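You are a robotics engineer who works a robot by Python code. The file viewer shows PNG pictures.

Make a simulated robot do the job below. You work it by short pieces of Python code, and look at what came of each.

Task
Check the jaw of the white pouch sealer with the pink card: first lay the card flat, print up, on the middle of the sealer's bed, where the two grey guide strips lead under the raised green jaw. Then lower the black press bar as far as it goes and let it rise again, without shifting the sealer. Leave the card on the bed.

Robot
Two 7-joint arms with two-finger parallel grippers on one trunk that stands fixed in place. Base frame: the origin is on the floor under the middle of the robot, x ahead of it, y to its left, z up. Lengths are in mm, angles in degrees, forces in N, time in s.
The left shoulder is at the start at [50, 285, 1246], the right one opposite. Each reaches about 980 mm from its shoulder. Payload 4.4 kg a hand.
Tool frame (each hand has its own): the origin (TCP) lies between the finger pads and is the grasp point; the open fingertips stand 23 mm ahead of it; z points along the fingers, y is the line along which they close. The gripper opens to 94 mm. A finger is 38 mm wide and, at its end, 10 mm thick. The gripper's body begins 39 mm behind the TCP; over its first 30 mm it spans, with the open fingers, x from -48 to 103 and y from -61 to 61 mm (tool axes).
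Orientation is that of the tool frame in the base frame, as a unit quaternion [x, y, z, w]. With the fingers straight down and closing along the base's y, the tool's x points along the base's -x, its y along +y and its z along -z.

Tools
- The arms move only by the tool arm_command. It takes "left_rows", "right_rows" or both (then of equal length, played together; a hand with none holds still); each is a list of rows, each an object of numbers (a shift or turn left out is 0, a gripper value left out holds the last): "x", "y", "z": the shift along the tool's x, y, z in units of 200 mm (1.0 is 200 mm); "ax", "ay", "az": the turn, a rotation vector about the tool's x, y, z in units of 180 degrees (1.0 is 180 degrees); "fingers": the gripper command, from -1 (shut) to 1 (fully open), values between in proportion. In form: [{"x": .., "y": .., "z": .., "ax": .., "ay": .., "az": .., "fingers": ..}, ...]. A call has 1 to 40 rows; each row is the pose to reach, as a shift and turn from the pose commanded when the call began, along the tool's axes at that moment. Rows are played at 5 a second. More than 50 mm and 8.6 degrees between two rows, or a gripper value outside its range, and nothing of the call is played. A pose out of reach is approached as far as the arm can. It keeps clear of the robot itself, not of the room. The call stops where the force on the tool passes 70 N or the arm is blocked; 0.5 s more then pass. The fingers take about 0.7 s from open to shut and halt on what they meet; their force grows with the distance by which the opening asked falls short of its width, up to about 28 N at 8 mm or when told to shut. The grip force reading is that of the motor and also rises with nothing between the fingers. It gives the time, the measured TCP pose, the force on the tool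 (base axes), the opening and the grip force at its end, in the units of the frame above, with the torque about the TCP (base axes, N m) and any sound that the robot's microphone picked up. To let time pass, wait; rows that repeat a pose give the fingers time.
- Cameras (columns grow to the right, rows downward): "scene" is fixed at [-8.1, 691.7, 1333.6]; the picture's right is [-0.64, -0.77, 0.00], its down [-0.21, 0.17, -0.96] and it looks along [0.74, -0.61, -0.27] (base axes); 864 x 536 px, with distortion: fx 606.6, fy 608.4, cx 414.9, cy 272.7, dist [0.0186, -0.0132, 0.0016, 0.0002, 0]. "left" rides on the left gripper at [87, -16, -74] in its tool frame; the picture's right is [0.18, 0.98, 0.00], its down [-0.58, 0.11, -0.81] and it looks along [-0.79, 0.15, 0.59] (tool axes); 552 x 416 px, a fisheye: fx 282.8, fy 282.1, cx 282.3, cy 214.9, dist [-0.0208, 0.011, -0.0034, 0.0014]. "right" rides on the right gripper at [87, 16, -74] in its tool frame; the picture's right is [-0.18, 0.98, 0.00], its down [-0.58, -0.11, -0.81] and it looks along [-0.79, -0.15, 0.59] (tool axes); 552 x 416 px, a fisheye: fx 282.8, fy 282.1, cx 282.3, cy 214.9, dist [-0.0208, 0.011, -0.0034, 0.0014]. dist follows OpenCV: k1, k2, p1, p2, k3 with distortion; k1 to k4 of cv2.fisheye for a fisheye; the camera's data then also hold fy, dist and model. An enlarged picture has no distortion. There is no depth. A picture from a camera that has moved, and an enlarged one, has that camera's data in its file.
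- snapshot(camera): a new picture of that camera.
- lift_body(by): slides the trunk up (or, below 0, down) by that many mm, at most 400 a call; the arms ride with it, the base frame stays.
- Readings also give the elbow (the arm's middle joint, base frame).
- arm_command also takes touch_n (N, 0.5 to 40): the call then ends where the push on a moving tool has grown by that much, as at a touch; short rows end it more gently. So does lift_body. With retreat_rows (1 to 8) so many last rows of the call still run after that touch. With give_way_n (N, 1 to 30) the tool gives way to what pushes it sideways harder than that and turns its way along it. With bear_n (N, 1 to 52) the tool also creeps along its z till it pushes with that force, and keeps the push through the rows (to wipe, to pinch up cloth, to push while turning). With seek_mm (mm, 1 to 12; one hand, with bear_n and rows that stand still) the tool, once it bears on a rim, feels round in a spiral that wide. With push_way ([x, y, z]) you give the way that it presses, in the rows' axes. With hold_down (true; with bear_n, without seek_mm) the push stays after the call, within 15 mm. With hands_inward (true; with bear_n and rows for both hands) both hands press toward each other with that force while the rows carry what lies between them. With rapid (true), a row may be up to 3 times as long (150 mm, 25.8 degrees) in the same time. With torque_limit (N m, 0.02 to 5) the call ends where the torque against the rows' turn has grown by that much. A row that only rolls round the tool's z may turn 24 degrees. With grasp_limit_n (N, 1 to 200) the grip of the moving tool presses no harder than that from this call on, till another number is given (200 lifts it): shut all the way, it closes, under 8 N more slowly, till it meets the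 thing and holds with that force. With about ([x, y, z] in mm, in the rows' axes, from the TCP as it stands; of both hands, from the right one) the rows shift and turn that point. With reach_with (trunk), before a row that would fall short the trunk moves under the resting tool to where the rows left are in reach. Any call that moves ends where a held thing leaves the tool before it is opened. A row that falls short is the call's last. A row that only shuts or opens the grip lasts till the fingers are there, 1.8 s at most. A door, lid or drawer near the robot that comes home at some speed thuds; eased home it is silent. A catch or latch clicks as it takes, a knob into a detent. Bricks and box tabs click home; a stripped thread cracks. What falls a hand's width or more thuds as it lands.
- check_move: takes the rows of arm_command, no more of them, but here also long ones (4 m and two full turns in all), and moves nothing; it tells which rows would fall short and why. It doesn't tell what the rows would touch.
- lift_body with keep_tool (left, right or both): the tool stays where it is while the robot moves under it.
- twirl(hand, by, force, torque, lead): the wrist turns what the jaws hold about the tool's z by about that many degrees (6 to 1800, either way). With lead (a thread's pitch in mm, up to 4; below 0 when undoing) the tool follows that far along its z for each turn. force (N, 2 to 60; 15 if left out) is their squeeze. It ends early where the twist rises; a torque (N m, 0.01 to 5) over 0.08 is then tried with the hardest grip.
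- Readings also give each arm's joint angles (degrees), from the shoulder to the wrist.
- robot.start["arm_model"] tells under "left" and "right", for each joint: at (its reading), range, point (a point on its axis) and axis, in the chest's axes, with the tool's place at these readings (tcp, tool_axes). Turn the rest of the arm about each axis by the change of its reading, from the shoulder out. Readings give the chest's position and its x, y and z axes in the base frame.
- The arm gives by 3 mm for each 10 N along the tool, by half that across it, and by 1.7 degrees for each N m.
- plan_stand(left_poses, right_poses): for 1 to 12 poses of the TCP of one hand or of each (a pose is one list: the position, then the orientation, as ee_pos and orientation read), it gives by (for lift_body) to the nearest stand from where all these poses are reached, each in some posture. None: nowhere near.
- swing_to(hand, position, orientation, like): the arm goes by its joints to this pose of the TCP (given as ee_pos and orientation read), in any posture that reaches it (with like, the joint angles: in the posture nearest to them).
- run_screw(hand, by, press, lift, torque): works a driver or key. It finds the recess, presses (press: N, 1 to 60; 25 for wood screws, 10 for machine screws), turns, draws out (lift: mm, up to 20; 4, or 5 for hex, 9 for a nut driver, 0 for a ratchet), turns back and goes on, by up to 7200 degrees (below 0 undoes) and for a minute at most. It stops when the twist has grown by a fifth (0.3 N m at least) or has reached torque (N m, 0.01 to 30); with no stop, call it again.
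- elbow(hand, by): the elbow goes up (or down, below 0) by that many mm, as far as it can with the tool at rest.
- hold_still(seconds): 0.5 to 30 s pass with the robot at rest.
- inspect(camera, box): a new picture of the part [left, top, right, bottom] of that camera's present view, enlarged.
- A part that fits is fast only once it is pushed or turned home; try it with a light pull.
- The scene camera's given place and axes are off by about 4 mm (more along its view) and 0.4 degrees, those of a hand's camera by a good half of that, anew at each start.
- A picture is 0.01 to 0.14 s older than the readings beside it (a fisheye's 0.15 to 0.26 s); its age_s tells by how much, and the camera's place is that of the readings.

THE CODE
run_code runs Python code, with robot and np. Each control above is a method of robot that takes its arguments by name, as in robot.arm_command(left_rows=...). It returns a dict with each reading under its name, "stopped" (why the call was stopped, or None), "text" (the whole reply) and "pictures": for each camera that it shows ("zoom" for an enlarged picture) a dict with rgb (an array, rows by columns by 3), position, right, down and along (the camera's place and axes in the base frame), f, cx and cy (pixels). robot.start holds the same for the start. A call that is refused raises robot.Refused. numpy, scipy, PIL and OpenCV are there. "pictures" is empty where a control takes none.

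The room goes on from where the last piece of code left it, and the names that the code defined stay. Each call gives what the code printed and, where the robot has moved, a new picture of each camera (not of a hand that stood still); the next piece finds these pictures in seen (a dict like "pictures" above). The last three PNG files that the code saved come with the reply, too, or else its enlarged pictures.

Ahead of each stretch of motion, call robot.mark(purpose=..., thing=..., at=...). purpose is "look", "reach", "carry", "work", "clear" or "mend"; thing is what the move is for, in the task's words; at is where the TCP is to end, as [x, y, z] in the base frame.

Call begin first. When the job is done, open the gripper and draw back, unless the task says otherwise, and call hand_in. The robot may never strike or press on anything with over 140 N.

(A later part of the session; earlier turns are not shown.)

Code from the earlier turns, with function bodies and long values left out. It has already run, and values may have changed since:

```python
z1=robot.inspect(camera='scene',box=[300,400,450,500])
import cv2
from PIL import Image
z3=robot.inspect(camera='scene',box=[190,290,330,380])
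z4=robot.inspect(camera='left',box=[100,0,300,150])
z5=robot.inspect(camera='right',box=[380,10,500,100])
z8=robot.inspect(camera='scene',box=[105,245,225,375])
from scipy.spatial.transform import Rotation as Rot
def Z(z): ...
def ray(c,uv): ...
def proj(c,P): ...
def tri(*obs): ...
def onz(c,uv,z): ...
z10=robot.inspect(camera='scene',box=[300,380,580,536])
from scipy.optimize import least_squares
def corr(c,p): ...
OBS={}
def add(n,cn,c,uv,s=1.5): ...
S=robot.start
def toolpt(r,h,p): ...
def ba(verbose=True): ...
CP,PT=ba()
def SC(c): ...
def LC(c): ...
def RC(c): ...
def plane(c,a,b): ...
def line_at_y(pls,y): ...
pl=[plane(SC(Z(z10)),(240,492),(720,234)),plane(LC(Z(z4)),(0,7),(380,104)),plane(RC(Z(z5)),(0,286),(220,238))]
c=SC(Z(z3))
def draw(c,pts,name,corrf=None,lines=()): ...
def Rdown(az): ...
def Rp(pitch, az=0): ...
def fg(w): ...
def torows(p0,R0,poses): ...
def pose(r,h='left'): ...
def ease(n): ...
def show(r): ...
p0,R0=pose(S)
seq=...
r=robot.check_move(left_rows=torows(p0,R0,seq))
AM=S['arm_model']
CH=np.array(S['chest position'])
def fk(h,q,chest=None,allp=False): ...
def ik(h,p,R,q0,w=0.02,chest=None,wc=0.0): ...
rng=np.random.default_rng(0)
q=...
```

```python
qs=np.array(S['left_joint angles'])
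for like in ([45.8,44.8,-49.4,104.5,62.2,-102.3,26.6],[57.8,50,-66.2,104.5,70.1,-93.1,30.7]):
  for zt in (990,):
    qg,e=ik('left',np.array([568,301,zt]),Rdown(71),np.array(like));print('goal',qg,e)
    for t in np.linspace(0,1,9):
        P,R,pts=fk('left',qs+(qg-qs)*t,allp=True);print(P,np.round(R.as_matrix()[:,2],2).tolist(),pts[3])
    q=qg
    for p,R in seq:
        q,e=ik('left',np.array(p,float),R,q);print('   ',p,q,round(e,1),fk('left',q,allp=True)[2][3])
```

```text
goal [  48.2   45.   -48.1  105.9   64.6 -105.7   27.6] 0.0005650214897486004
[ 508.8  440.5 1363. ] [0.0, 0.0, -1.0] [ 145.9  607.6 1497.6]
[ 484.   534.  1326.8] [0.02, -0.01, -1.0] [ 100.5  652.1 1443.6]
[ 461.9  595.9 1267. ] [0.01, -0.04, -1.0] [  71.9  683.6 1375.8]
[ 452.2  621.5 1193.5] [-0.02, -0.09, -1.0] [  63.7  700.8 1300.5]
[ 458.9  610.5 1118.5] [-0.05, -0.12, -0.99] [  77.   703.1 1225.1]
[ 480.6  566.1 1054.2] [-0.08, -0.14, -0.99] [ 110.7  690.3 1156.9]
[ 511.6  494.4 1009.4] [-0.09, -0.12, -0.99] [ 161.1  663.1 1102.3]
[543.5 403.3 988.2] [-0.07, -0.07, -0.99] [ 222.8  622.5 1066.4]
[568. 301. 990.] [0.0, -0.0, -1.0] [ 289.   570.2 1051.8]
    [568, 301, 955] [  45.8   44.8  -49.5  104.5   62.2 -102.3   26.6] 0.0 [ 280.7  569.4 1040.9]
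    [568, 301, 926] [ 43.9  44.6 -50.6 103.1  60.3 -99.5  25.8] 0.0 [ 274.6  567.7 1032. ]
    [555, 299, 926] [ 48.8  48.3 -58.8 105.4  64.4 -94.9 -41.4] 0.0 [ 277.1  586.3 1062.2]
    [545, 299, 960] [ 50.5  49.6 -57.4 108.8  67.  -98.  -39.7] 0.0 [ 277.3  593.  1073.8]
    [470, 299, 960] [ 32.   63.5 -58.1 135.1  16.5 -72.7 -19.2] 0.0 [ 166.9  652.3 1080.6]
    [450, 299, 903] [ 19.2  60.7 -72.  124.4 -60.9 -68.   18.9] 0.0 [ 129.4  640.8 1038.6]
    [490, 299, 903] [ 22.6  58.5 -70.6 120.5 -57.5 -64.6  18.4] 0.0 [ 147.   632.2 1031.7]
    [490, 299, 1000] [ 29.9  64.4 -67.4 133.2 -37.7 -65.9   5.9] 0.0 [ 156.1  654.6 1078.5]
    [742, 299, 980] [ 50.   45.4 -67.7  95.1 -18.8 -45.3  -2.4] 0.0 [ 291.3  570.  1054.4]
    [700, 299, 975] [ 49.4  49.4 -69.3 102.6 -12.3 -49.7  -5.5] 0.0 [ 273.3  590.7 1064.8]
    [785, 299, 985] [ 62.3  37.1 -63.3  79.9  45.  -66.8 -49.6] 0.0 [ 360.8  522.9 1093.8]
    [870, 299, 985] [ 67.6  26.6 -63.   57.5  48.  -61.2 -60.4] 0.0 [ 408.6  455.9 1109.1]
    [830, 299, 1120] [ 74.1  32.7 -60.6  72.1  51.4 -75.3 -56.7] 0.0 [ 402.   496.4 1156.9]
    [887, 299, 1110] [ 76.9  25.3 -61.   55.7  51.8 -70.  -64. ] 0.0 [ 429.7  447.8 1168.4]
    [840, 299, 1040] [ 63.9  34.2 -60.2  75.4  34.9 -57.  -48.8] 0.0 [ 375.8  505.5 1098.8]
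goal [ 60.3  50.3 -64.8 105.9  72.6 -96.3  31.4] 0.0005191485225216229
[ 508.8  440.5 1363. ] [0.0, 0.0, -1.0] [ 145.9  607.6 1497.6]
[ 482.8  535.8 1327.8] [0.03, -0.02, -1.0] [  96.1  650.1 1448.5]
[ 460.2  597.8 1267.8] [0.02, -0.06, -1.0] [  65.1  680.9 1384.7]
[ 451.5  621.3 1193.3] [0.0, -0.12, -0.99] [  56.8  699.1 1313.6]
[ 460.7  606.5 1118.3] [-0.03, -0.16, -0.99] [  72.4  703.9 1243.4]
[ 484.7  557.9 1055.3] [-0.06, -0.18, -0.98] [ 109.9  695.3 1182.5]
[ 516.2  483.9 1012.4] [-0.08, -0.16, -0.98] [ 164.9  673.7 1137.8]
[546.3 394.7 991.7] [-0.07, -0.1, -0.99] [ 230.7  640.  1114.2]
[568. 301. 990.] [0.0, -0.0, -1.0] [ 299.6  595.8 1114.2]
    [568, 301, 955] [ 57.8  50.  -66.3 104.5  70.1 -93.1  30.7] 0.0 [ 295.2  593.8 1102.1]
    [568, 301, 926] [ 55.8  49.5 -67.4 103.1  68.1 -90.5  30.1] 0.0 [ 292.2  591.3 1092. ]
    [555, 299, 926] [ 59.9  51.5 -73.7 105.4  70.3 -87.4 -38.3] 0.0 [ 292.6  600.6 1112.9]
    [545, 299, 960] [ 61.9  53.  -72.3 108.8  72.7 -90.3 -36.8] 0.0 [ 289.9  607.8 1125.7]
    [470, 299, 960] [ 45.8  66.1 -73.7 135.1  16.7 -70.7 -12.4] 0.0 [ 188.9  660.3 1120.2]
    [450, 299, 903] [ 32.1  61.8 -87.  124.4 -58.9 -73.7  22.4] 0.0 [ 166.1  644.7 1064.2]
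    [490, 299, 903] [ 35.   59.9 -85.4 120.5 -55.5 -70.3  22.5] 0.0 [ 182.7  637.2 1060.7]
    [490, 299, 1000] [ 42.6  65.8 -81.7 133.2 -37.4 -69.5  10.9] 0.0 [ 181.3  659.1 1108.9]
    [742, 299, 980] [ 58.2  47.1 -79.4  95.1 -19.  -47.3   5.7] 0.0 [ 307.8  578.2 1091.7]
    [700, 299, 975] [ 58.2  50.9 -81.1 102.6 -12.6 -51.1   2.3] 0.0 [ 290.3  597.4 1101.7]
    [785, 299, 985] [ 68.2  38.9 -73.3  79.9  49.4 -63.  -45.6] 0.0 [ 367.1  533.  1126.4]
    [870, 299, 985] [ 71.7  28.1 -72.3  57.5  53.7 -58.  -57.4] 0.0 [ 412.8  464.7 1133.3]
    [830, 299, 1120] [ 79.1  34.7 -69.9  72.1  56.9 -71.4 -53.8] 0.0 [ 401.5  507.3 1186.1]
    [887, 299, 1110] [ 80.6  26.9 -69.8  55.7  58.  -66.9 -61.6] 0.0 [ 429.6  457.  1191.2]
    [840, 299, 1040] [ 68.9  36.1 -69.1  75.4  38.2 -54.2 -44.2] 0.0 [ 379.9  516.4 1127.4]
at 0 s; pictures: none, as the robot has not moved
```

```python
def dev(qg):
    Ps=np.array([fk('left',qs+(qg-qs)*t)[0] for t in np.linspace(0,1,21)]);a,b=Ps[0],Ps[-1];d=(b-a)/np.linalg.norm(b-a)
    t=np.clip((Ps-a)@d,0,np.linalg.norm(b-a));return np.linalg.norm(Ps-a-np.outer(t,d),axis=1).max(),Ps[:,1].max(),Ps[:,2].min()
for p in ([540,400,1040],[520,440,1050],[520,470,1060],[480,420,1080],[450,400,1100]):
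    for like in ([39.1,39.8,-39.1,104.5,55.7,-108.7,22.7],[45.8,54.8,-49.4,104.5,62.2,-102.3,26.6],[57.8,60,-66.2,104.5,70.1,-93.1,30.7]):
        qg,e=ik('left',np.array(p),Rdown(75),np.array(like));print(p,qg,round(e,2),np.array(dev(qg)),fk('left',qg,allp=True)[2][3])
```

```text
[540, 400, 1040] [  38.9   51.4  -29.   109.7   66.1 -113.8   21.8] 0.0 [ 209.2  614.3 1040. ] [ 233.3  606.4 1048.1]
[540, 400, 1040] [  48.1   58.7  -43.3  109.7   73.4 -105.    25.2] 0.0 [ 207.4  613.3 1040. ] [ 231.4  635.7 1104.1]
[540, 400, 1040] [ 61.7  63.8 -61.5 109.7  79.5 -96.6  27.3] 0.0 [ 211.2  616.6 1040. ] [ 232.4  652.9 1159.7]
[520, 440, 1050] [  35.5   57.4  -25.1  111.3   69.6 -112.2   19.1] 0.0 [ 182.8  608.8 1050. ] [ 200.6  633.4 1067.4]
[520, 440, 1050] [  46.2   65.3  -41.4  111.3   76.7 -102.8   22.1] 0.0 [ 183.7  609.4 1050. ] [ 196.2  660.1 1127.8]
[520, 440, 1050] [ 61.1  69.9 -60.5 111.3  81.8 -95.3  23.5] 0.0 [ 191.8  616.2 1050. ] [ 195.8  672.5 1177.7]
[520, 470, 1060] [  34.9   60.3  -23.2  109.6   71.2 -111.5   15.7] 0.0 [ 172.   614.1 1060. ] [ 188.5  645.1 1081.3]
[520, 470, 1060] [  46.2   68.3  -40.5  109.6   78.4 -102.2   18.4] 0.0 [ 174.3  615.6 1060. ] [ 182.1  669.3 1141.8]
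[520, 470, 1060] [ 61.4  72.5 -59.9 109.6  83.1 -95.3  19.5] 0.0 [ 184.2  622.8 1060. ] [ 180.5  679.5 1187.5]
[480, 420, 1080] [  35.6   60.6  -24.   119.1   75.4 -114.    25.9] 0.0 [ 164.6  582.9 1080. ] [ 189.6  645.9 1084. ]
[480, 420, 1080] [  46.8   68.3  -40.   119.1   81.2 -104.7   27.9] 0.0 [ 167.   585.1 1080. ] [ 182.7  669.6 1143.5]
[480, 420, 1080] [ 62.5  72.8 -59.2 119.1  85.2 -97.6  28.8] 0.0 [ 176.8  593.4 1080. ] [ 179.9  680.1 1190.9]
[450, 400, 1100] [  37.9   63.2  -25.7  124.7   80.5 -114.    32.1] 0.0 [ 154.9  564.5 1100. ] [ 185.7  655.  1102.4]
[450, 400, 1100] [  47.9   69.5  -39.1  124.7   84.5 -106.3   33.1] 0.0 [ 157.7  567.3 1100. ] [ 178.6  673.  1151.7]
[450, 400, 1100] [ 63.8  74.  -58.2 124.7  87.9 -99.3  33.6] 0.0 [ 167.8  576.3 1100. ] [ 174.   682.9 1197.8]
at 0 s; pictures: none, as the robot has not moved
```

```python
pg=np.array([510,425,1060.]);Rg=Rdown(75)
qg,e=ik('left',pg,Rg,np.array([44,62,-38,113,76,-105,24.]));print(qg,e,dev(qg))
robot.mark(purpose='reach',thing='pink card',at=[568,301,926])
r=robot.swing_to(hand='left',position=pg.tolist(),orientation=Rg.as_quat().tolist(),like=qg.tolist());show(r)
```

```text
[  44.2   63.6  -37.6  113.8   76.4 -106.    24.4] 0.00016413249004209552 (np.float64(181.53846215898307), np.float64(600.575413994732), np.float64(1059.9999272495606))
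t 3.3 stopped None pos [ 511.4  424.3 1059. ] F [-0.3, -0.6, 0.7] T [-0.04, 0.03, 0.01] grip 94.1 0.1
axes [[-0.9667, 0.2558, 0.0037], [0.2558, 0.9667, -0.0025], [-0.0042, -0.0015, -1.0]]
joints [44.1, 63.2, -37.3, 113.7, 76.4, -106.5, 24.6] elbow [201.9, 656.8, 1111.9] chest [0.5, -1.1, 1246.5]
at 3 s; pictures: scene, left
```

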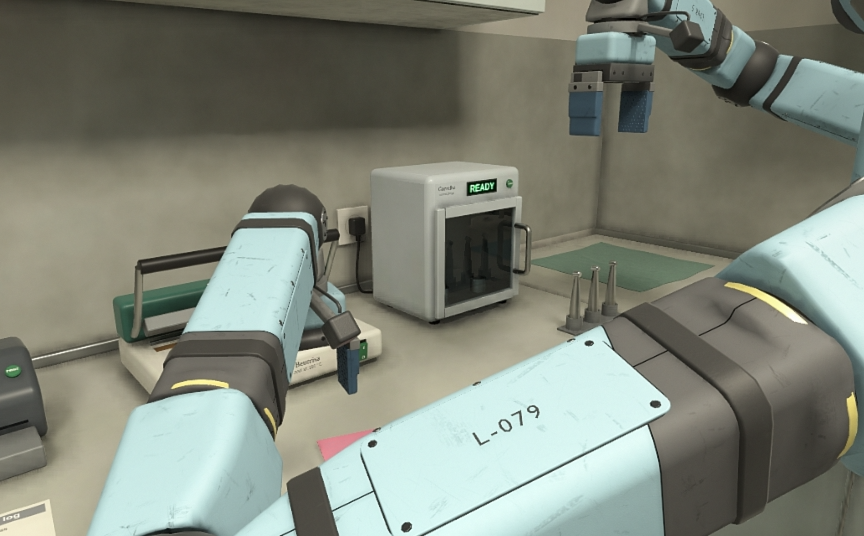

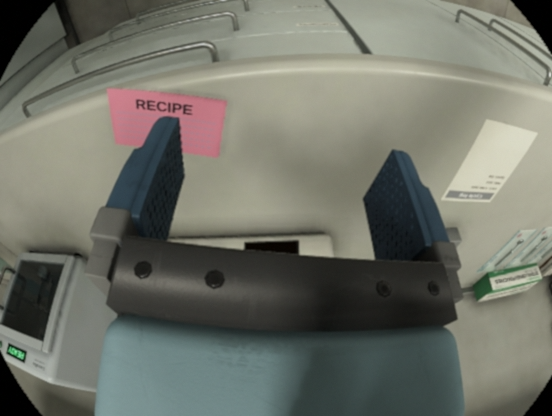

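```python
def pinkmask(c):
    im=c['rgb'].astype(np.float32);return cv2.GaussianBlur((im[...,0]-im[...,1]),(0,0),0.8)
def cardcorners(c,guess,W=8,skip=()):
    # fit the four edges to sub-pixel, starting from guessed corners (pixels)
    from scipy.ndimage import map_coordinates
    m=pinkmask(c);g=np.array(guess,float);cen=g.mean(0);L=[]
    for i in range(4):
        a,b=g[i],g[(i+1)%4];d=(b-a)/np.linalg.norm(b-a);n=np.array([d[1],-d[0]]);n*=np.sign(n@(a-cen));pts=[]
        for t in np.linspace(.05,.95,60):
            s=np.arange(-W,W+.01,.25);P=a+(b-a)*t+np.outer(s,n)
            if P.min()<1 or P[:,0].max()>m.shape[1]-2 or P[:,1].max()>m.shape[0]-2: continue
            v=map_coordinates(m,[P[:,1],P[:,0]],order=1)
            hi,lo=v[:6].mean(),v[-6:].mean()
            if hi-lo<25 or lo<-8 or lo>20: continue
            k=np.argmax(v<(hi+lo)/2);pts.append(P[k]-n*0.25*((hi+lo)/2-v[k])/(v[k-1]-v[k]))
        if len(pts)<6: print('edge',i,'not seen');L.append((n,n@a));continue
        vx,vy,x0,y0=cv2.fitLine(np.array(pts,np.float32),cv2.DIST_HUBER,0,.01,.01).ravel();n=np.array([vy,-vx],float);L.append((n,n@[x0,y0]))
    return np.array([np.linalg.solve([L[i-1][0],L[i][0]],[L[i-1][1],L[i][1]]) for i in range(4)])
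za=robot.inspect(camera='left',box=[90,60,250,180])
C0=np.array([PT[n+'0'] for n in 'ABCD'])
for n in 'ABCD': OBS[n+'0']=[]
for cn,z,f,s in(('left',za,LC,1),('left',z4,LC,.7),('right',z5,RC,.7),('scene',z1,SC,2.5)):
    g=proj(f(Z(z)),C0);u=cardcorners(Z(z),g);print(cn,u.ravel(),(u-g).ravel())
    for n,uv in zip('ABCD',u): add(n+'0',cn,Z(z),uv,s)
CP,PT=ba()
p0,R0=pose(r)
print(robot.check_move(left_rows=torows(p0,R0,seq))['text'])
```

```text
left [102.8 190.1 489.  281.6 474.2 432.9 168.9 374.9] [-3.4  1.4 -3.8  1.4 -2.7  0.3 -2.1  0.9]
left [252.4  87.7 418.5 199.9 389.  292.5 240.7 206. ] [-1.2 -1.3 -0.3 -0.4 -0.1 -0.3 -0.8 -0.7]
right [147.7 290.  315.9 324.3 230.9 439.3  82.6 413.4] [-0.9 -0.7 -0.4  0.3 -0.1  0.  -0.3 -0.5]
scene [711.1 275.  185.4 389.5 114.5 218.  600.7 121.2] [ 2.2  1.6 -1.   1.2 -1.7 -0.1 -0.1 -0.9]
scene [-1.99, 0.24, -8.16, 0.03, -0.16, 0.4]
left [0.75, -1.15, 0.49, -0.05, -0.23, -0.08]
right [-0.49, -0.32, -0.39, 0.0, -0.03, -0.2]
w 17.810319355261818 rms 0.48617368899276814 max 1.6312902739612265
A0 [510.7 248.6 902.2]
B0 [551.9 368.4 902.1]
C0 [623.8 343.7 902.4]
D0 [582.6 223.8 902.5]
disp0 [774.  428.2 948.1]
disp1 [774.4 347.9 949. ]
disp2 [773.9 347.7 920.7]
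disp3 [773.  428.1 921.8]
brLF [926.1 446.9 960.3]
brLB [943.3 447.4 960.6]
brRF [927.7 147.4 959.6]
brRB [945.6 147.2 959.6]
every row is in reach
at 3 s; pictures: scene, 018_zoom.png
```

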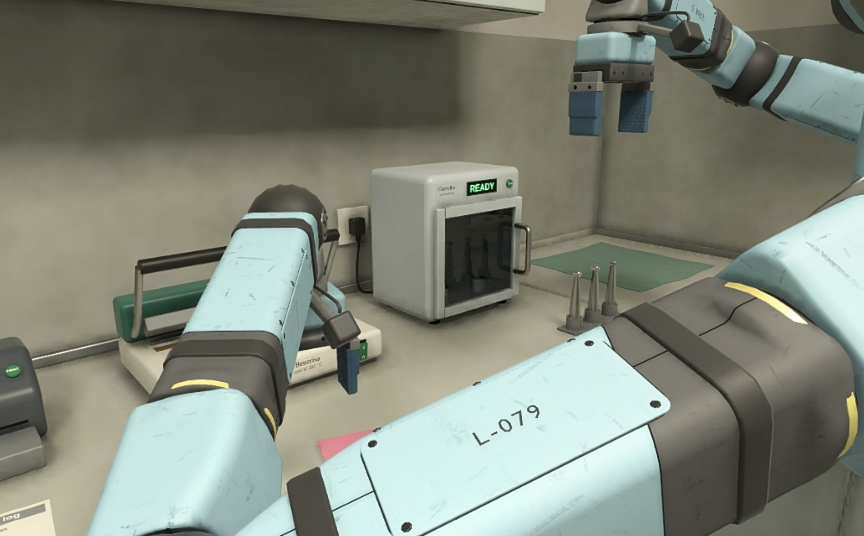

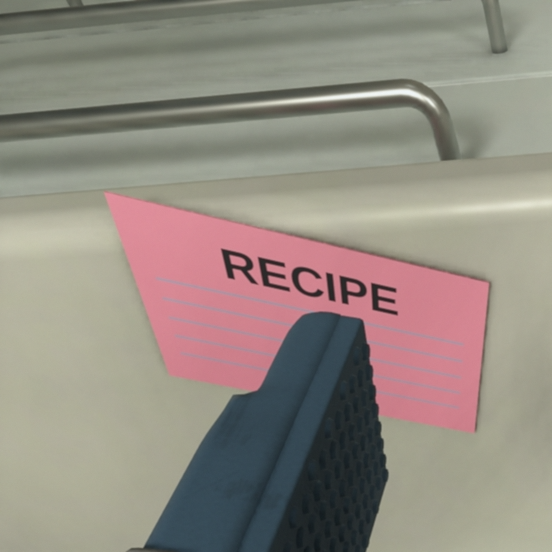

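```python
C0=np.array([PT[n+'0'] for n in 'ABCD']);cen=C0.mean(0);ul=(C0[1]+C0[2]-C0[0]-C0[3]);ul[2]=0;ul/=np.linalg.norm(ul)
az0=np.degrees(np.arctan2(ul[1],ul[0]));print(cen,az0)
def bez(P,t):
    P=[np.array(p,float) for p in P]
    while len(P)>1: P=[a*(1-t)+b*t for a,b in zip(P,P[1:])]
    return P[0]
def slerp(Ra,Rb,t): return Ra*Rot.from_rotvec((Ra.inv()*Rb).as_rotvec()*t)
def curve(P,Ra,Rb,n,w=None):
    return [(bez(P,t),slerp(Ra,Rb,t),None if w is None else w) for t in ease(n)]
pt=cen+4*ul;pt[2]=937
p0,R0=pg,Rg   # pose last commanded
path=curve([p0,[pt[0],pt[1],1000],pt],R0,Rdown(az0),9,w=84)
r=robot.arm_command(left_rows=torows(p0,R0,path));show(r)
cmd=(pt.copy(),Rdown(az0))
if r['stopped'] is None and np.linalg.norm(pose(r)[0]-pt)<3:
    path=[(pt-[0,0,d],Rdown(az0)) for d in(4,8,10,11.5,13,14.5,16)]
    r=robot.arm_command(left_rows=torows(*cmd,path),touch_n=3);show(r);print(r['text'])
```

```text
[567.3 296.1 902.3] 71.05641963334689
t 5.5 stopped None pos [568.  300.6 937. ] F [0.1, -0.4, -0.4] T [0.04, -0.03, -0.04] grip 84.0 0.0
axes [[-0.9449, 0.3274, 0.0043], [0.3274, 0.9449, 0.0013], [-0.0036, 0.0026, -1.0]]
joints [48.8, 46.5, -56.1, 103.5, 63.9, -97.6, 27.9] elbow [282.8, 576.4, 1056.1] chest [0.4, -0.9, 1246.6]
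t 7.3 stopped stopped in row 7 (left hand): the force on the tool changed by as much as was asked; the commanded pose now lies on the row's line, as far along as the tool got pos [569.5 299.9 925.9] F [-0.5, -0.1, 0.7] T [-0.06, 0.01, 0.01] grip 84.0 0.1
axes [[-0.9449, 0.3274, 0.0023], [0.3274, 0.9449, 0.0016], [-0.0016, 0.0023, -1.0]]
joints [48.0, 46.3, -56.4, 102.9, 63.1, -96.5, 27.6] elbow [279.6, 576.1, 1052.5] chest [0.3, -1.0, 1246.6]
t: 7.3
left_ee_pos: [569.5, 299.9, 925.9]
left_orientation: [0.166, 0.986, 0.001, -0.001]
left_force: [-0.5, -0.1, 0.7]
left_wrist_torque: [-0.06, 0.01, 0.01]
left_grip_width: 84.0
left_grip_force: 0.1
left_joint angles: [48.0, 46.3, -56.4, 102.9, 63.1, -96.5, 27.6]
left_elbow: [279.6, 576.1, 1052.5]
right_ee_pos: [431.7, 11.4, 1316.0]
right_orientation: [0.0, 1.0, 0.0, 0.0]
right_force: [0.1, 0.1, 0.3]
right_wrist_torque: [-0.02, 0.02, -0.02]
right_grip_width: 94.1
right_grip_force: 0.0
right_joint angles: [107.1, 14.9, -74.7, 104.0, -68.5, 104.3, -85.9]
right_elbow: [440.7, -375.3, 1369.0]
left joints allow a turn about the tool's z of: [200.0, -160.0]
trunk travel left (down, up): [-325.0, 238.0]
chest position: [0.3, -1.0, 1246.6]
chest axes: [[1.0, 0.0, 0.0001], [0.0, 1.0, 0.0], [-0.0001, 0.0, 1.0]]
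stopped in row 7 (left hand): the force on the tool changed by as much as was asked; the commanded pose now lies on the row's line, as far along as the tool got
at 7 s; pictures: scene, left
```

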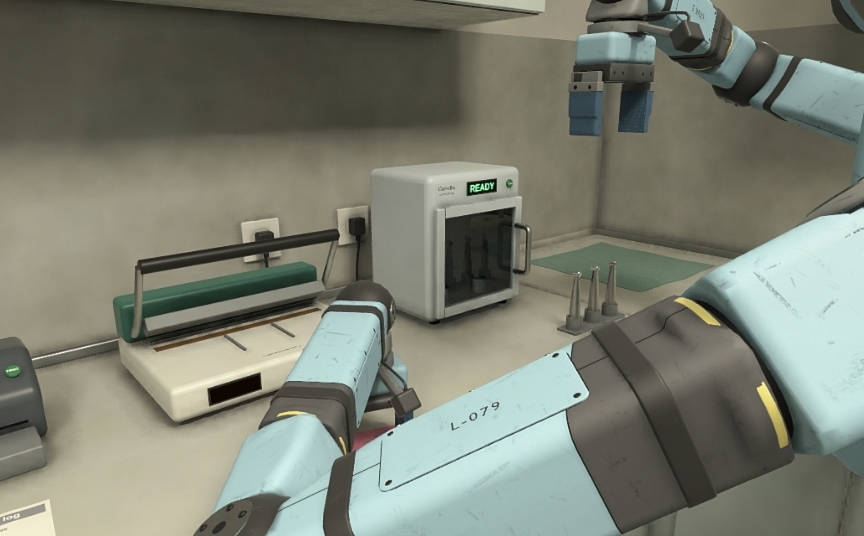

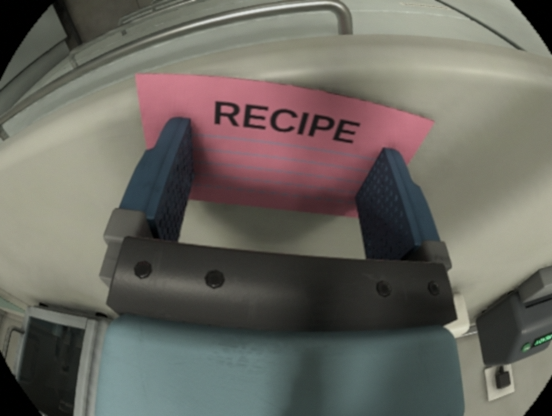

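```python
cmd=(np.array([pt[0],pt[1],925.8]),Rdown(az0))
pe=np.array([555,298,925.8])
robot.mark(purpose='work',thing='pink card',at=pe.tolist())
path=[(cmd[0],cmd[1])]*3+curve([cmd[0],pe],cmd[1],Rdown(0),14)
r=robot.arm_command(left_rows=torows(*cmd,path),bear_n=8,hold_down=True);show(r);print(r['text'][-400:])
```

```text
t 11.1 stopped None pos [555.4 298.  924.8] F [2.2, -1.3, 8.7] T [0.02, 0.08, 0.16] grip 84.0 0.1
axes [[-0.0014, 1.0, -0.0028], [1.0, 0.0014, -0.0], [0.0, -0.0028, -1.0]]
joints [52.4, 49.4, -63.7, 105.3, 66.4, -92.3, -40.1] elbow [282.0, 591.7, 1076.4] chest [-1.1, -0.3, 1246.3]
rque: [-0.02, 0.0, 0.01]
right_grip_width: 94.1
right_grip_force: 0.0
right_joint angles: [107.1, 14.9, -74.7, 104.0, -68.6, 104.3, -85.9]
right_elbow: [440.7, -375.3, 1369.0]
left joints allow a turn about the tool's z of: [130.0, -230.0]
trunk travel left (down, up): [-325.0, 238.0]
chest position: [-1.1, -0.3, 1246.3]
chest axes: [[1.0, 0.0, 0.0007], [0.0, 1.0, 0.0005], [-0.0007, -0.0005, 1.0]]
at 11 s; pictures: scene, left
```

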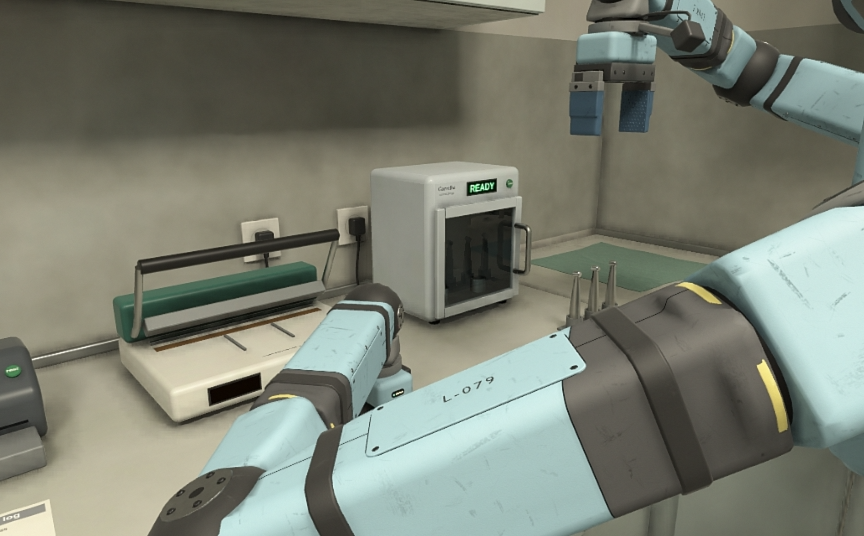

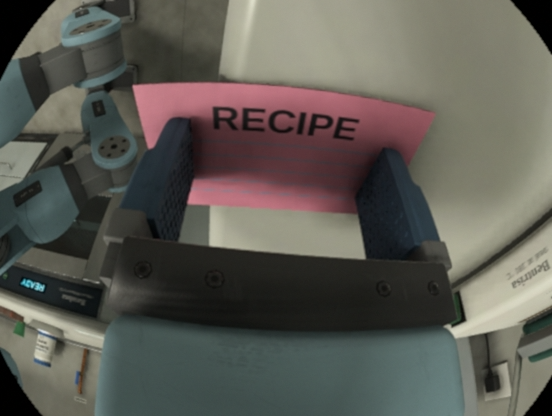

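```python
c=LC(seen['left'])
for n,uv in dict(A=(133,86),B=(434,113),far1=(190,205),far2=(355,213)).items(): print(n,onz(c,uv,902.3))
for uv in [(228,0),(220,78),(209,207),(210,243)]: print('edge',onz(c,uv,895),onz(c,uv,901))
zb=robot.inspect(camera='right',box=[360,0,520,130])
print(Z(zb)['position'])
```

```text
A [488.7 329.5 902.3]
B [612.4 339.8 902.3]
far1 [509.4 255.  902.3]
far2 [603.6 265.1 902.3]
edge [523.6 363.9 895. ] [524.5 365.  901. ]
edge [523.4 331.2 895. ] [524.4 334.2 901. ]
edge [519.2 245.2 895. ] [520.3 253.3 901. ]
edge [518.5 201.  895. ] [519.7 211.7 901. ]
[ 343.8   28.3 1388.7]
at 11 s; pictures: 026_zoom.png
```

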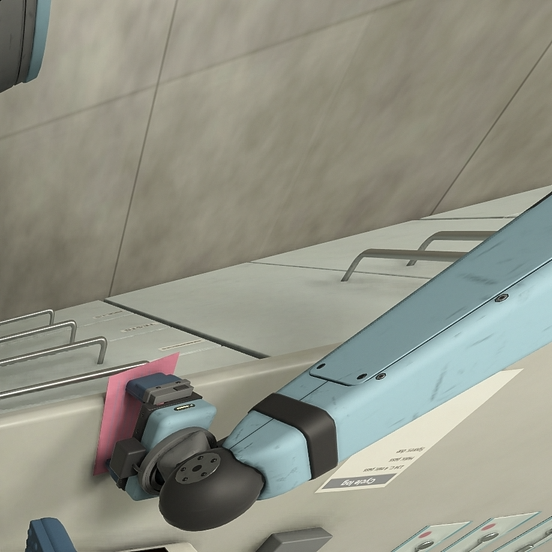

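```python
import time
time.sleep(0.3)
s=robot.snapshot(camera='left');cl_=s['pictures']['left'];print(s['text'],cl_['position'],cl_['age_s'],seen['left']['position'])
zc=robot.inspect(camera='left',box=[120,60,450,250])
Image.fromarray(cl_['rgb']).resize((1104,832),Image.LANCZOS).save('a.png')
Image.fromarray(Z(zc)['rgb']).save('b.png')
```

```text
taken [538.2 383.4 998.9] 0.191 [538.2 383.4 998.9]
at 11 s; pictures: a.png, b.png
```

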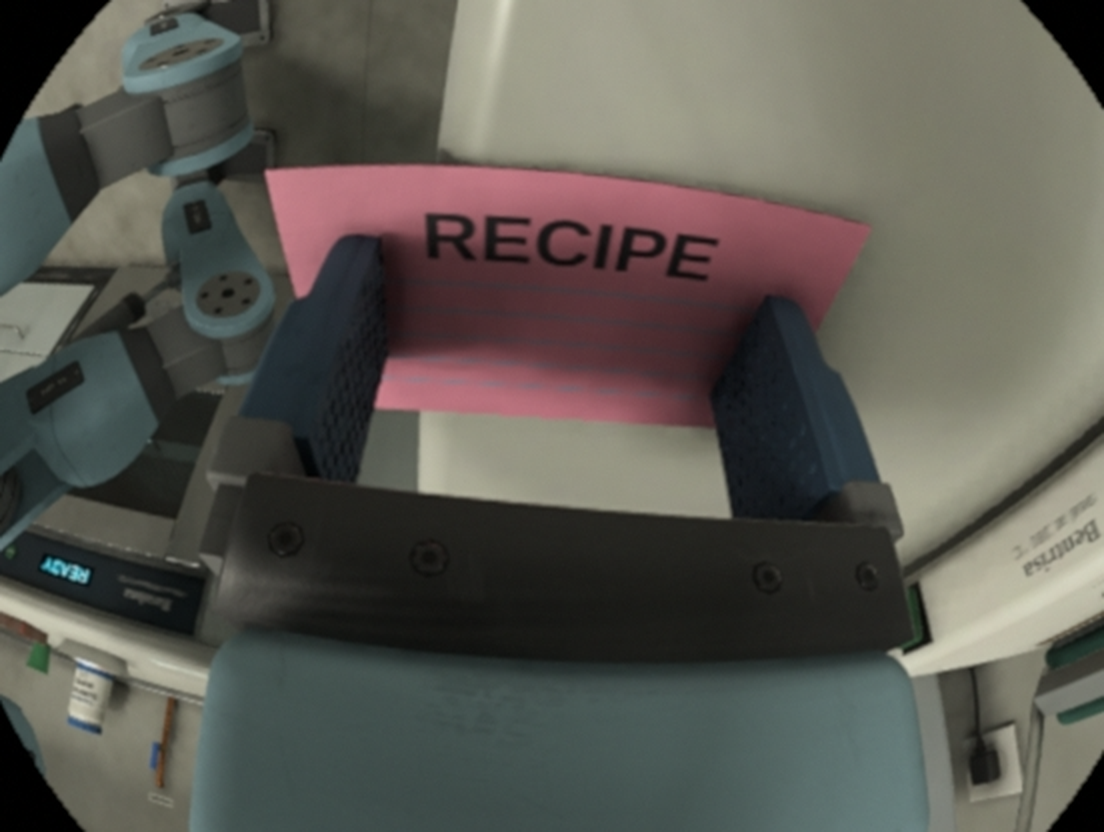

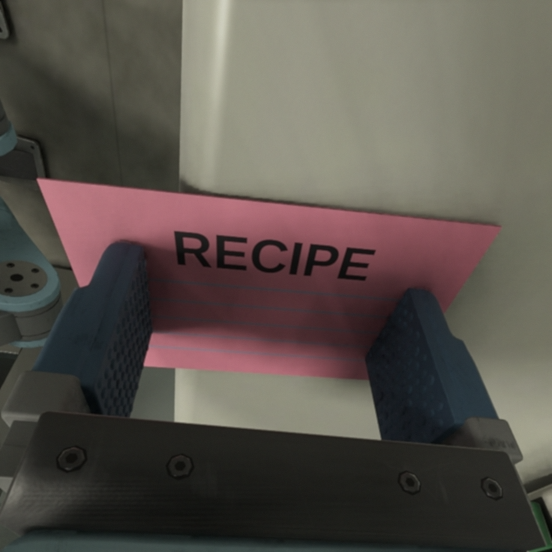

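```python
import os
print(sorted(os.listdir('.')))
for nm,c in(('corr',LC(Z(zc))),('raw',Z(zc))):
    print(nm)
    for n,uv in dict(A=(37,179),B=(501,227),far1=(145,366),far2=(367,379),AD=(77,290),BC=(447,309)).items(): print(n,onz(c,uv,902.3),onz(c,uv,900.8))
    for uv in [(184,0),(180,180),(175,372),(174,420)]: print('edge',onz(c,uv,895))
c=RC(Z(zb))
for n,uv in dict(D=(108,377),A=(180,351),C=(94,476)).items(): print(n,onz(c,uv,902.3))
print(proj(LC(cl_),[[521,y,895] for y in(200,250,330,363)]))
```

```text
['.link', '.mark', '.new', '.shown', 'a.png', 'b.png', 'now.json', 'pics', 'printed.txt']
corr
A [488.6 329.7 902.3] [487.8 328.8 900.8]
B [613.3 339.8 902.3] [614.5 339.1 900.8]
far1 [508.6 255.7 902.3] [508.2 253.7 900.8]
far2 [604.9 264.5 902.3] [605.9 262.6 900.8]
AD [490.  293.7 902.3] [489.2 292.2 900.8]
BC [616.  308.9 902.3] [617.2 307.7 900.8]
edge [524.4 367.6 895. ]
edge [523.2 332.5 895. ]
edge [519.7 243.8 895. ]
edge [518.  197.9 895. ]
raw
A [487.8 328.7 902.3] [487.  327.9 900.8]
B [614.1 339.1 902.3] [615.3 338.4 900.8]
far1 [508.3 254.1 902.3] [507.8 252.1 900.8]
far2 [605.7 262.8 902.3] [606.7 261.  900.8]
AD [489.4 292.4 902.3] [488.6 291.  900.8]
BC [616.9 307.7 902.3] [618.2 306.6 900.8]
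edge [524.  367.1 895. ]
edge [522.8 331.6 895. ]
edge [519.5 242.2 895. ]
edge [518.  196.1 895. ]
D [494.2 247.8 902.3]
A [484.1 323.9 902.3]
C [620.1 266.7 902.3]
[[213.3 244.1]
 [211.8 202.6]
 [213.8  80. ]
 [220.3   1.7]]
at 11 s; pictures: none, as the robot has not moved
```

```python
print(sorted(os.listdir('pics')))
p,R=pose(r)
for k in('right','down','along'): print(k,np.round(R.inv().apply(cl_[k]),4).tolist(),np.round(pose(S)[1].inv().apply(S['pictures']['left'][k]),4).tolist())
for k in('right','down','along'): print(k,np.round(Z(zb)[k],4).tolist(),np.round(S['pictures']['right'][k],4).tolist())
zd=robot.inspect(camera='left',box=[440,200,552,400])
ze=robot.inspect(camera='right',box=[380,10,500,100])
zf=robot.inspect(camera='scene',box=[270,320,390,400])
```

```text
['000_left.json', '000_left.png', '000_right.json', '000_right.png', '000_scene.json', '000_scene.png', '001_left.json', '001_left.png', '001_right.json', '001_right.png', '001_scene.json', '001_scene.png', '002_zoom.json', '002_zoom.png', '003_zoom.json', '003_zoom.png', '004_zoom.json', '004_zoom.png', '005_zoom.json', '005_zoom.png', '006_zoom.json', '006_zoom.png', '007_zoom.json', '007_zoom.png', '008_zoom.json', '008_zoom.png', '009_zoom.json', '009_zoom.png', '010_zoom.json', '010_zoom.png', '011_zoom.json', '011_zoom.png', '012_zoom.json', '012_zoom.png', '013_zoom.json', '013_zoom.png', '015_left.json', '015_left.png', '015_right.json', '015_right.png', '015_scene.json', '015_scene.png', '017_left.json', '017_left.png', '017_right.json', '017_right.png', '017_scene.json', '017_scene.png', '018_zoom.json', '018_zoom.png', '020_left.json', '020_left.png', '020_right.json', '020_right.png', '020_scene.json', '020_scene.png', '023_left.json', '023_left.png', '023_right.json', '023_right.png',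 '023_scene.json', '023_scene.png', '025_left.json', '025_left.png', '025_right.json', '025_right.png', '025_scene.json', '025_scene.png', '026_zoom.json', '026_zoom.png', '027_left.json', '027_left.png', '028_zoom.json', '028_zoom.png']
right [0.1844, 0.9829, -0.0013] [0.1805, 0.9835, -0.0008]
down [-0.5828, 0.1082, -0.8054] [-0.5814, 0.1061, -0.8066]
along [-0.7914, 0.1493, 0.5927] [-0.7933, 0.146, 0.5911]
right [0.1846, 0.9828, 0.0006] [0.1847, 0.9828, 0.0006]
down [0.5795, -0.1094, 0.8076] [0.5798, -0.1094, 0.8073]
along [0.7938, -0.1487, -0.5897] [0.7936, -0.1488, -0.59]
at 11 s; pictures: 029_zoom.png, 030_zoom.png, 031_zoom.png
```

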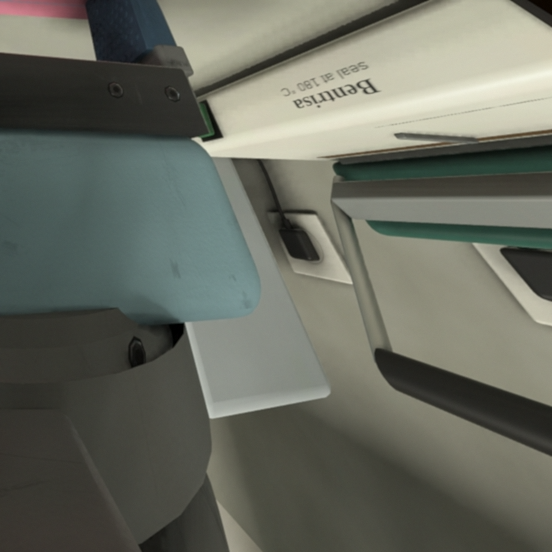

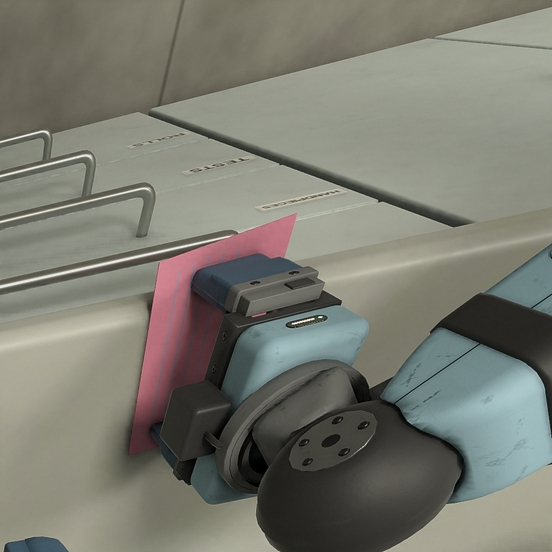

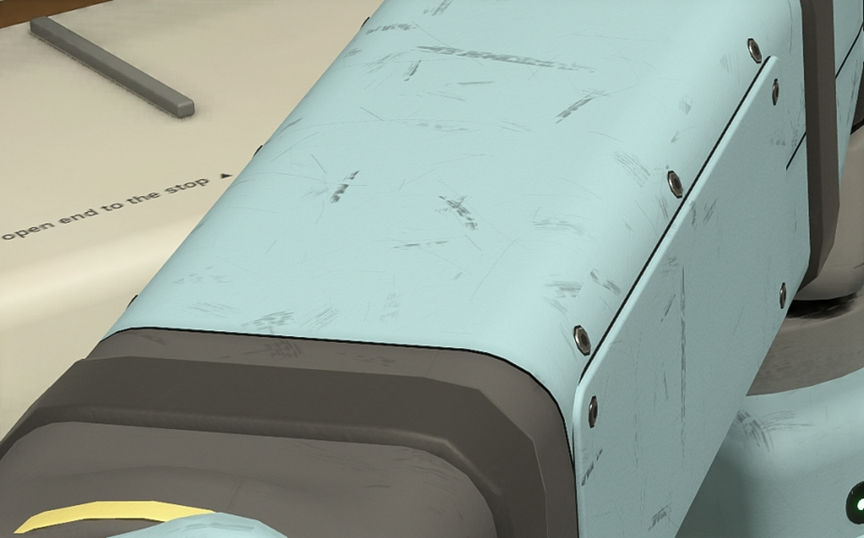

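```python
def RF(c):  # right hand rests: use the pose calibrated at the start
    c=dict(c)
    for k in('position','right','down','along'): c[k]=S['pictures']['right'][k]
    return RC(c)
c=RF(Z(ze))
Q={n:onz(c,uv,902.3) for n,uv in dict(D=(159,261),A=(297,213),C=(130,454)).items()};print(Q)
print(np.linalg.norm(Q['A']-Q['D']),np.linalg.norm(Q['C']-Q['D']),np.degrees(np.arctan2(*(Q['C']-Q['D'])[[1,0]])),np.degrees(np.arctan2(*(Q['A']-Q['D'])[[1,0]]))-90)
print('finger carrier edge',onz(c,(237,290),975),onz(c,(317,268),975))
c=LC(Z(zd))
for n,uv,P in[('bar right end',(383,366),[888,130.5,1109.5]),('right guide front',(396,135),[838,256.5,963])]:
    o,d=ray(c,uv);e=np.array(P)-o;e/=np.linalg.norm(e)
    print(n,'az seen',np.degrees(np.arctan2(d[1],d[0])),'true',np.degrees(np.arctan2(e[1],e[0])),'el',np.degrees(np.arcsin(d[2])),np.degrees(np.arcsin(e[2])))
```

```text
{'D': array([496.2, 250.9, 902.3]), 'A': array([487.2, 326.2, 902.3]), 'C': array([621.6, 268.6, 902.3])}
75.81466100470978 126.64418108535347 8.007278033562367 6.799132616792377
finger carrier edge [495.3 265.4 975. ] [492.8 304.5 975. ]
bar right end az seen -37.484778701086434 true -35.96446717635782 el 13.67566069085302 14.532497666015015
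right guide front az seen -24.935682357019374 true -23.056768289581473 el -6.690431561864901 -6.09057602195538
at 11 s; pictures: none, as the robot has not moved
```

```python
azc=7.4;u=np.array([np.cos(np.radians(azc)),np.sin(np.radians(azc)),0]);mid=np.array([491.7,288.6,902.0])
pre=mid-40*u
cmd=(np.array([555,298,924.8]),Rdown(0))
P=[cmd[0],[555,298,985],[470,288,985],[425,280,935],pre]
n=18;ts=ease(n);path=[]
for i,t in enumerate(ts):
    s_=np.clip((t-0.06)/0.94,0,1)
    path.append((bez(P,t),slerp(cmd[1],Rp(0,azc),s_),84 if i<4 else 30))
def tips(p,R,w): return p+R.apply([[sx*19,sy*(w/2+k),23] for sx in(-1,1) for sy in(-1,1) for k in(0,10)])
mn=[]
for i,(p,R,w) in enumerate(path):
    T=tips(p,R,84 if i<8 else 30);d=np.hypot(np.maximum(487-T[:,0],0),np.maximum(T[:,2]-902.3,0));mn.append(d.min())
print(np.array(mn))
rows=torows(*cmd,path);ck=robot.check_move(left_rows=rows)['text'];print(ck)
if min(mn[3:])>8 and 'every row' in ck:
    robot.mark(purpose='reach',thing='pink card',at=(mid+0*u).tolist())
    r=robot.arm_command(left_rows=rows);show(r);cmd=(pre,Rp(0,azc))
    zg=robot.inspect(camera='right',box=[380,10,500,100])
    zh=robot.inspect(camera='left',box=[180,60,400,260])
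```

```text
[ 4.3 11.4 16.3 20.  22.2 22.4 22.1 23.1 27.4 24.9 24.2 24.4 22.9 21.4 19.2 15.8 12.3  9.7]
every row is in reach
t 14.9 stopped None pos [451.3 284.2 900. ] F [-0.1, -0.4, -0.2] T [0.01, 0.0, -0.01] grip 30.3 0.0
axes [[-0.1258, 0.9921, 0.0001], [0.002, 0.0001, 1.0], [0.9921, 0.1258, -0.002]]
joints [22.4, 55.7, -75.6, 123.8, -57.8, -78.0, 14.5] elbow [152.2, 620.6, 1012.9] chest [0.3, 0.7, 1245.5]
at 15 s; pictures: scene, left, 034_zoom.png, 035_zoom.png
```

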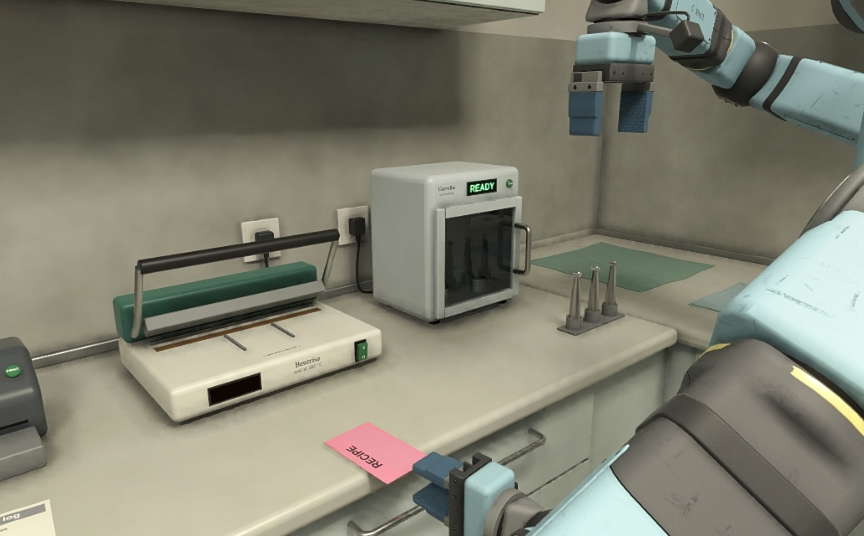

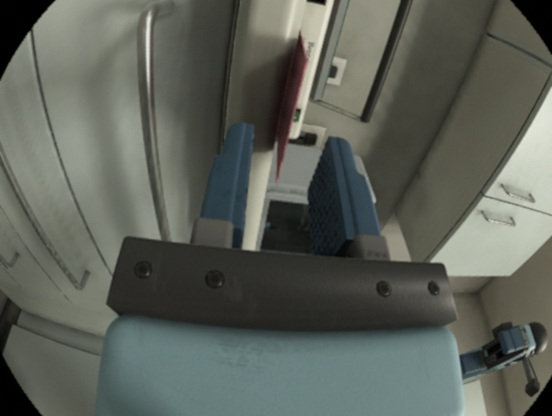

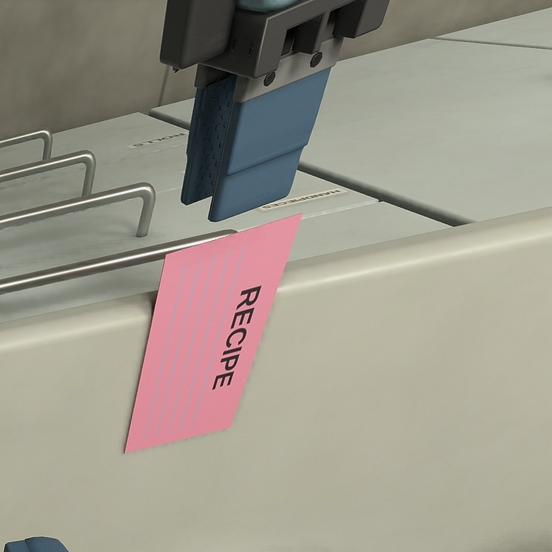

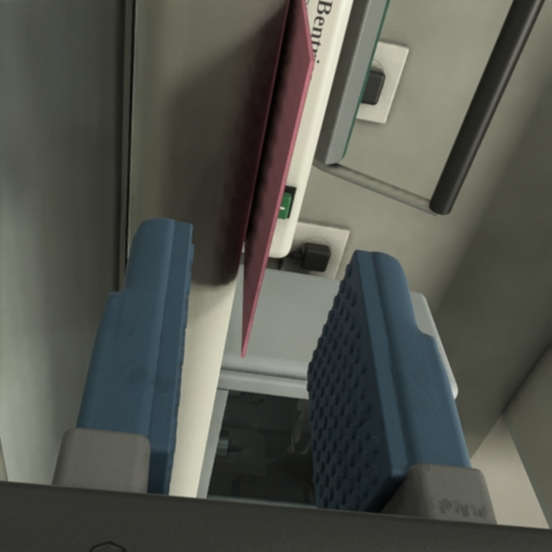

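```python
def cardpose(Q):
    Q=np.array(Q);ul=Q[1]+Q[2]-Q[0]-Q[3];us=Q[0]+Q[1]-Q[2]-Q[3]
    print('corners',Q.ravel(),'\n centre',Q.mean(0),'az',round(np.degrees(np.arctan2(ul[1],ul[0])),2),round(np.degrees(np.arctan2(us[1],us[0]))-90,2),'size',np.linalg.norm(ul)/2,np.linalg.norm(us)/2,'near mid',(Q[0]+Q[3])/2,'far mid',(Q[1]+Q[2])/2)
ug=cardcorners(Z(zg),[(302,213),(230,429),(124,453),(166,254)],W=5);print(ug.ravel())
Q1=[onz(RF(Z(zg)),x,902.3) for x in ug];cardpose(Q1)
zi=robot.inspect(camera='scene',box=[310,405,490,530])
ui=cardcorners(Z(zi),proj(SC(Z(zi)),Q1));cardpose([onz(SC(Z(zi)),x,902.3) for x in ui])
print('A',tri((RF(Z(zg)),ug[0]),(SC(Z(zi)),ui[0]),(LC(Z(zh)),(315,61))),'D',tri((RF(Z(zg)),ug[3]),(SC(Z(zi)),ui[3]),(LC(Z(zh)),(245,357))))
print('upper pad tip right corner', onz(RF(Z(zg)),(208,219),916), toolpt(r,'left',[-17.8,15.1,23]))
print('lower pad tip right corner', onz(RF(Z(zg)),(192,206),886), toolpt(r,'left',[-17.8,-15.1,23]))
print(Z(zh)['position'],toolpt(r,'left',[87,-16,-74]))
T=[toolpt(r,'left',[sx*17.8,sy*15.1,23]) for sx in(-1,1) for sy in(-1,1)]
draw(Z(zi),T,'a.png',SC);draw(Z(zg),T,'b.png',RF);draw(Z(zh),T,'c.png',LC)
```

```text
[302.8 211.9 230.1 427.  123.8 452.9 165.2 254.1]
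corners [487.3 329.4 902.3 613.9 339.2 902.3 619.8 263.4 902.3 493.2 253.7 902.3] 
 centre [553.5 296.4 902.3] az 4.4 4.44 size 126.95528394390432 76.02528581548508 near mid [490.3 291.5 902.3] far mid [616.8 301.3 902.3]
corners [487.1 329.8 902.3 614.3 339.6 902.3 620.2 263.2 902.3 493.3 253.3 902.3] 
 centre [553.7 296.5 902.3] az 4.44 4.56 size 127.40725672284302 76.68711506949336 near mid [490.2 291.5 902.3] far mid [617.2 301.4 902.3]
A (array([486.9, 330.3, 903.1]), [1.2, 0.6, 1.5]) D (array([493.2, 254.3, 903.5]), [1.1, 0.9, 1.8])
upper pad tip right corner [476.4 266.9 916. ] [476.4 269.4 915.1]
lower pad tip right corner [476.3 269.7 886. ] [476.3 269.4 884.9]
[366.5 360.8 884.7] [366.9 361.2 884.2]
at 15 s; pictures: a.png, b.png, c.png
```

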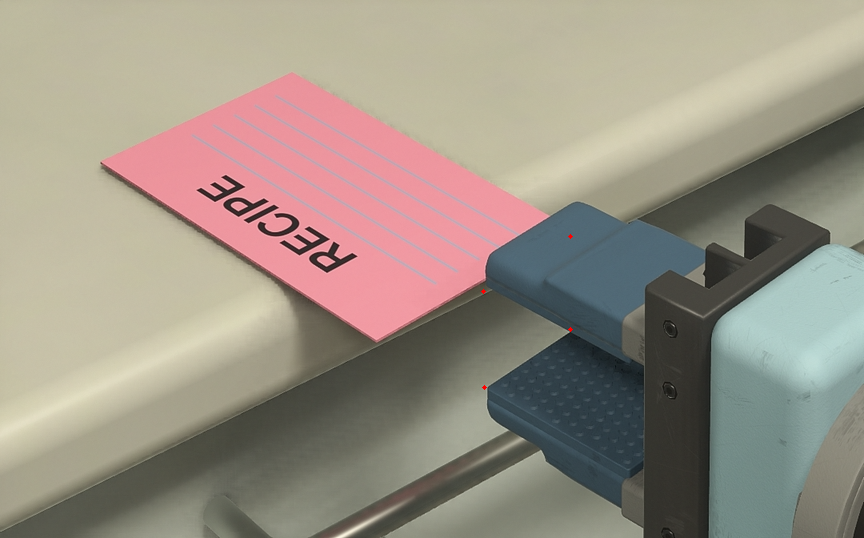

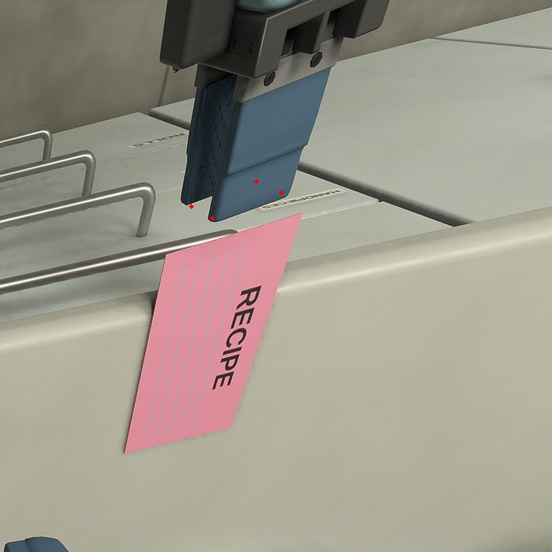

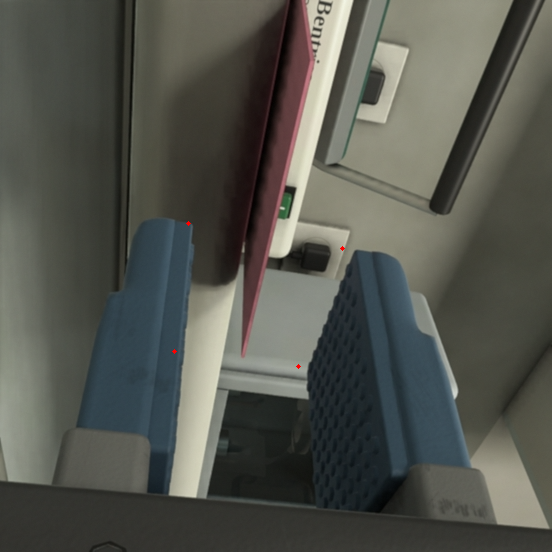

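```python
azc=4.4;u=np.array([np.cos(np.radians(azc)),np.sin(np.radians(azc)),0]);mid=np.array([490.3,291.5,903.3])
g=mid+2.5*u
robot.mark(purpose='reach',thing='pink card',at=g.tolist())
path=curve([cmd[0],g-15*u,g],cmd[1],Rp(0,azc),6,w=16)+[(g,Rp(0,azc),0)]*2
r=robot.arm_command(left_rows=torows(*cmd,path));show(r);cmd=(g,Rp(0,azc));rg_=r
zg=robot.inspect(camera='right',box=[380,10,500,100])
zi=robot.inspect(camera='scene',box=[310,405,490,530])
zh=robot.inspect(camera='left',box=[180,60,400,260])
for z,f in((zg,RF),(zi,SC)):
    uu=cardcorners(Z(z),proj(f(Z(z)),Q1),W=7);cardpose([onz(f(Z(z)),x,902.5) for x in uu])
```

```text
t 17.4 stopped None pos [491.6 290.8 900.4] F [0.6, 0.3, 3.3] T [-0.03, -0.08, 0.05] grip 1.2 28.0
axes [[-0.072, 0.9974, -0.0001], [-0.002, -0.0001, 1.0], [0.9974, 0.072, 0.002]]
joints [26.4, 56.1, -75.1, 119.9, -55.4, -71.4, 16.9] elbow [166.4, 624.5, 1025.9] chest [-0.0, 0.5, 1245.7]
corners [487.3 328.9 902.5 614.9 340.4 902.5 621.  264.3 902.5 493.2 253.3 902.5] 
 centre [554.1 296.7 902.5] az 5.03 4.53 size 128.19532780376335 76.07593084130136 near mid [490.2 291.1 902.5] far mid [617.9 302.3 902.5]
edge 1 not seen
corners [486.3 330.5 902.5 613.8 338.2 902.5 619.7 261.5 902.5 492.5 254.  902.5] 
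 centre [553.  296.1 902.5] az 3.42 4.51 size 127.56433427877091 76.78415282512702 near mid [489.4 292.3 902.5] far mid [616.7 299.9 902.5]
at 17 s; pictures: scene, left, 039_zoom.png, 040_zoom.png, 041_zoom.png
```

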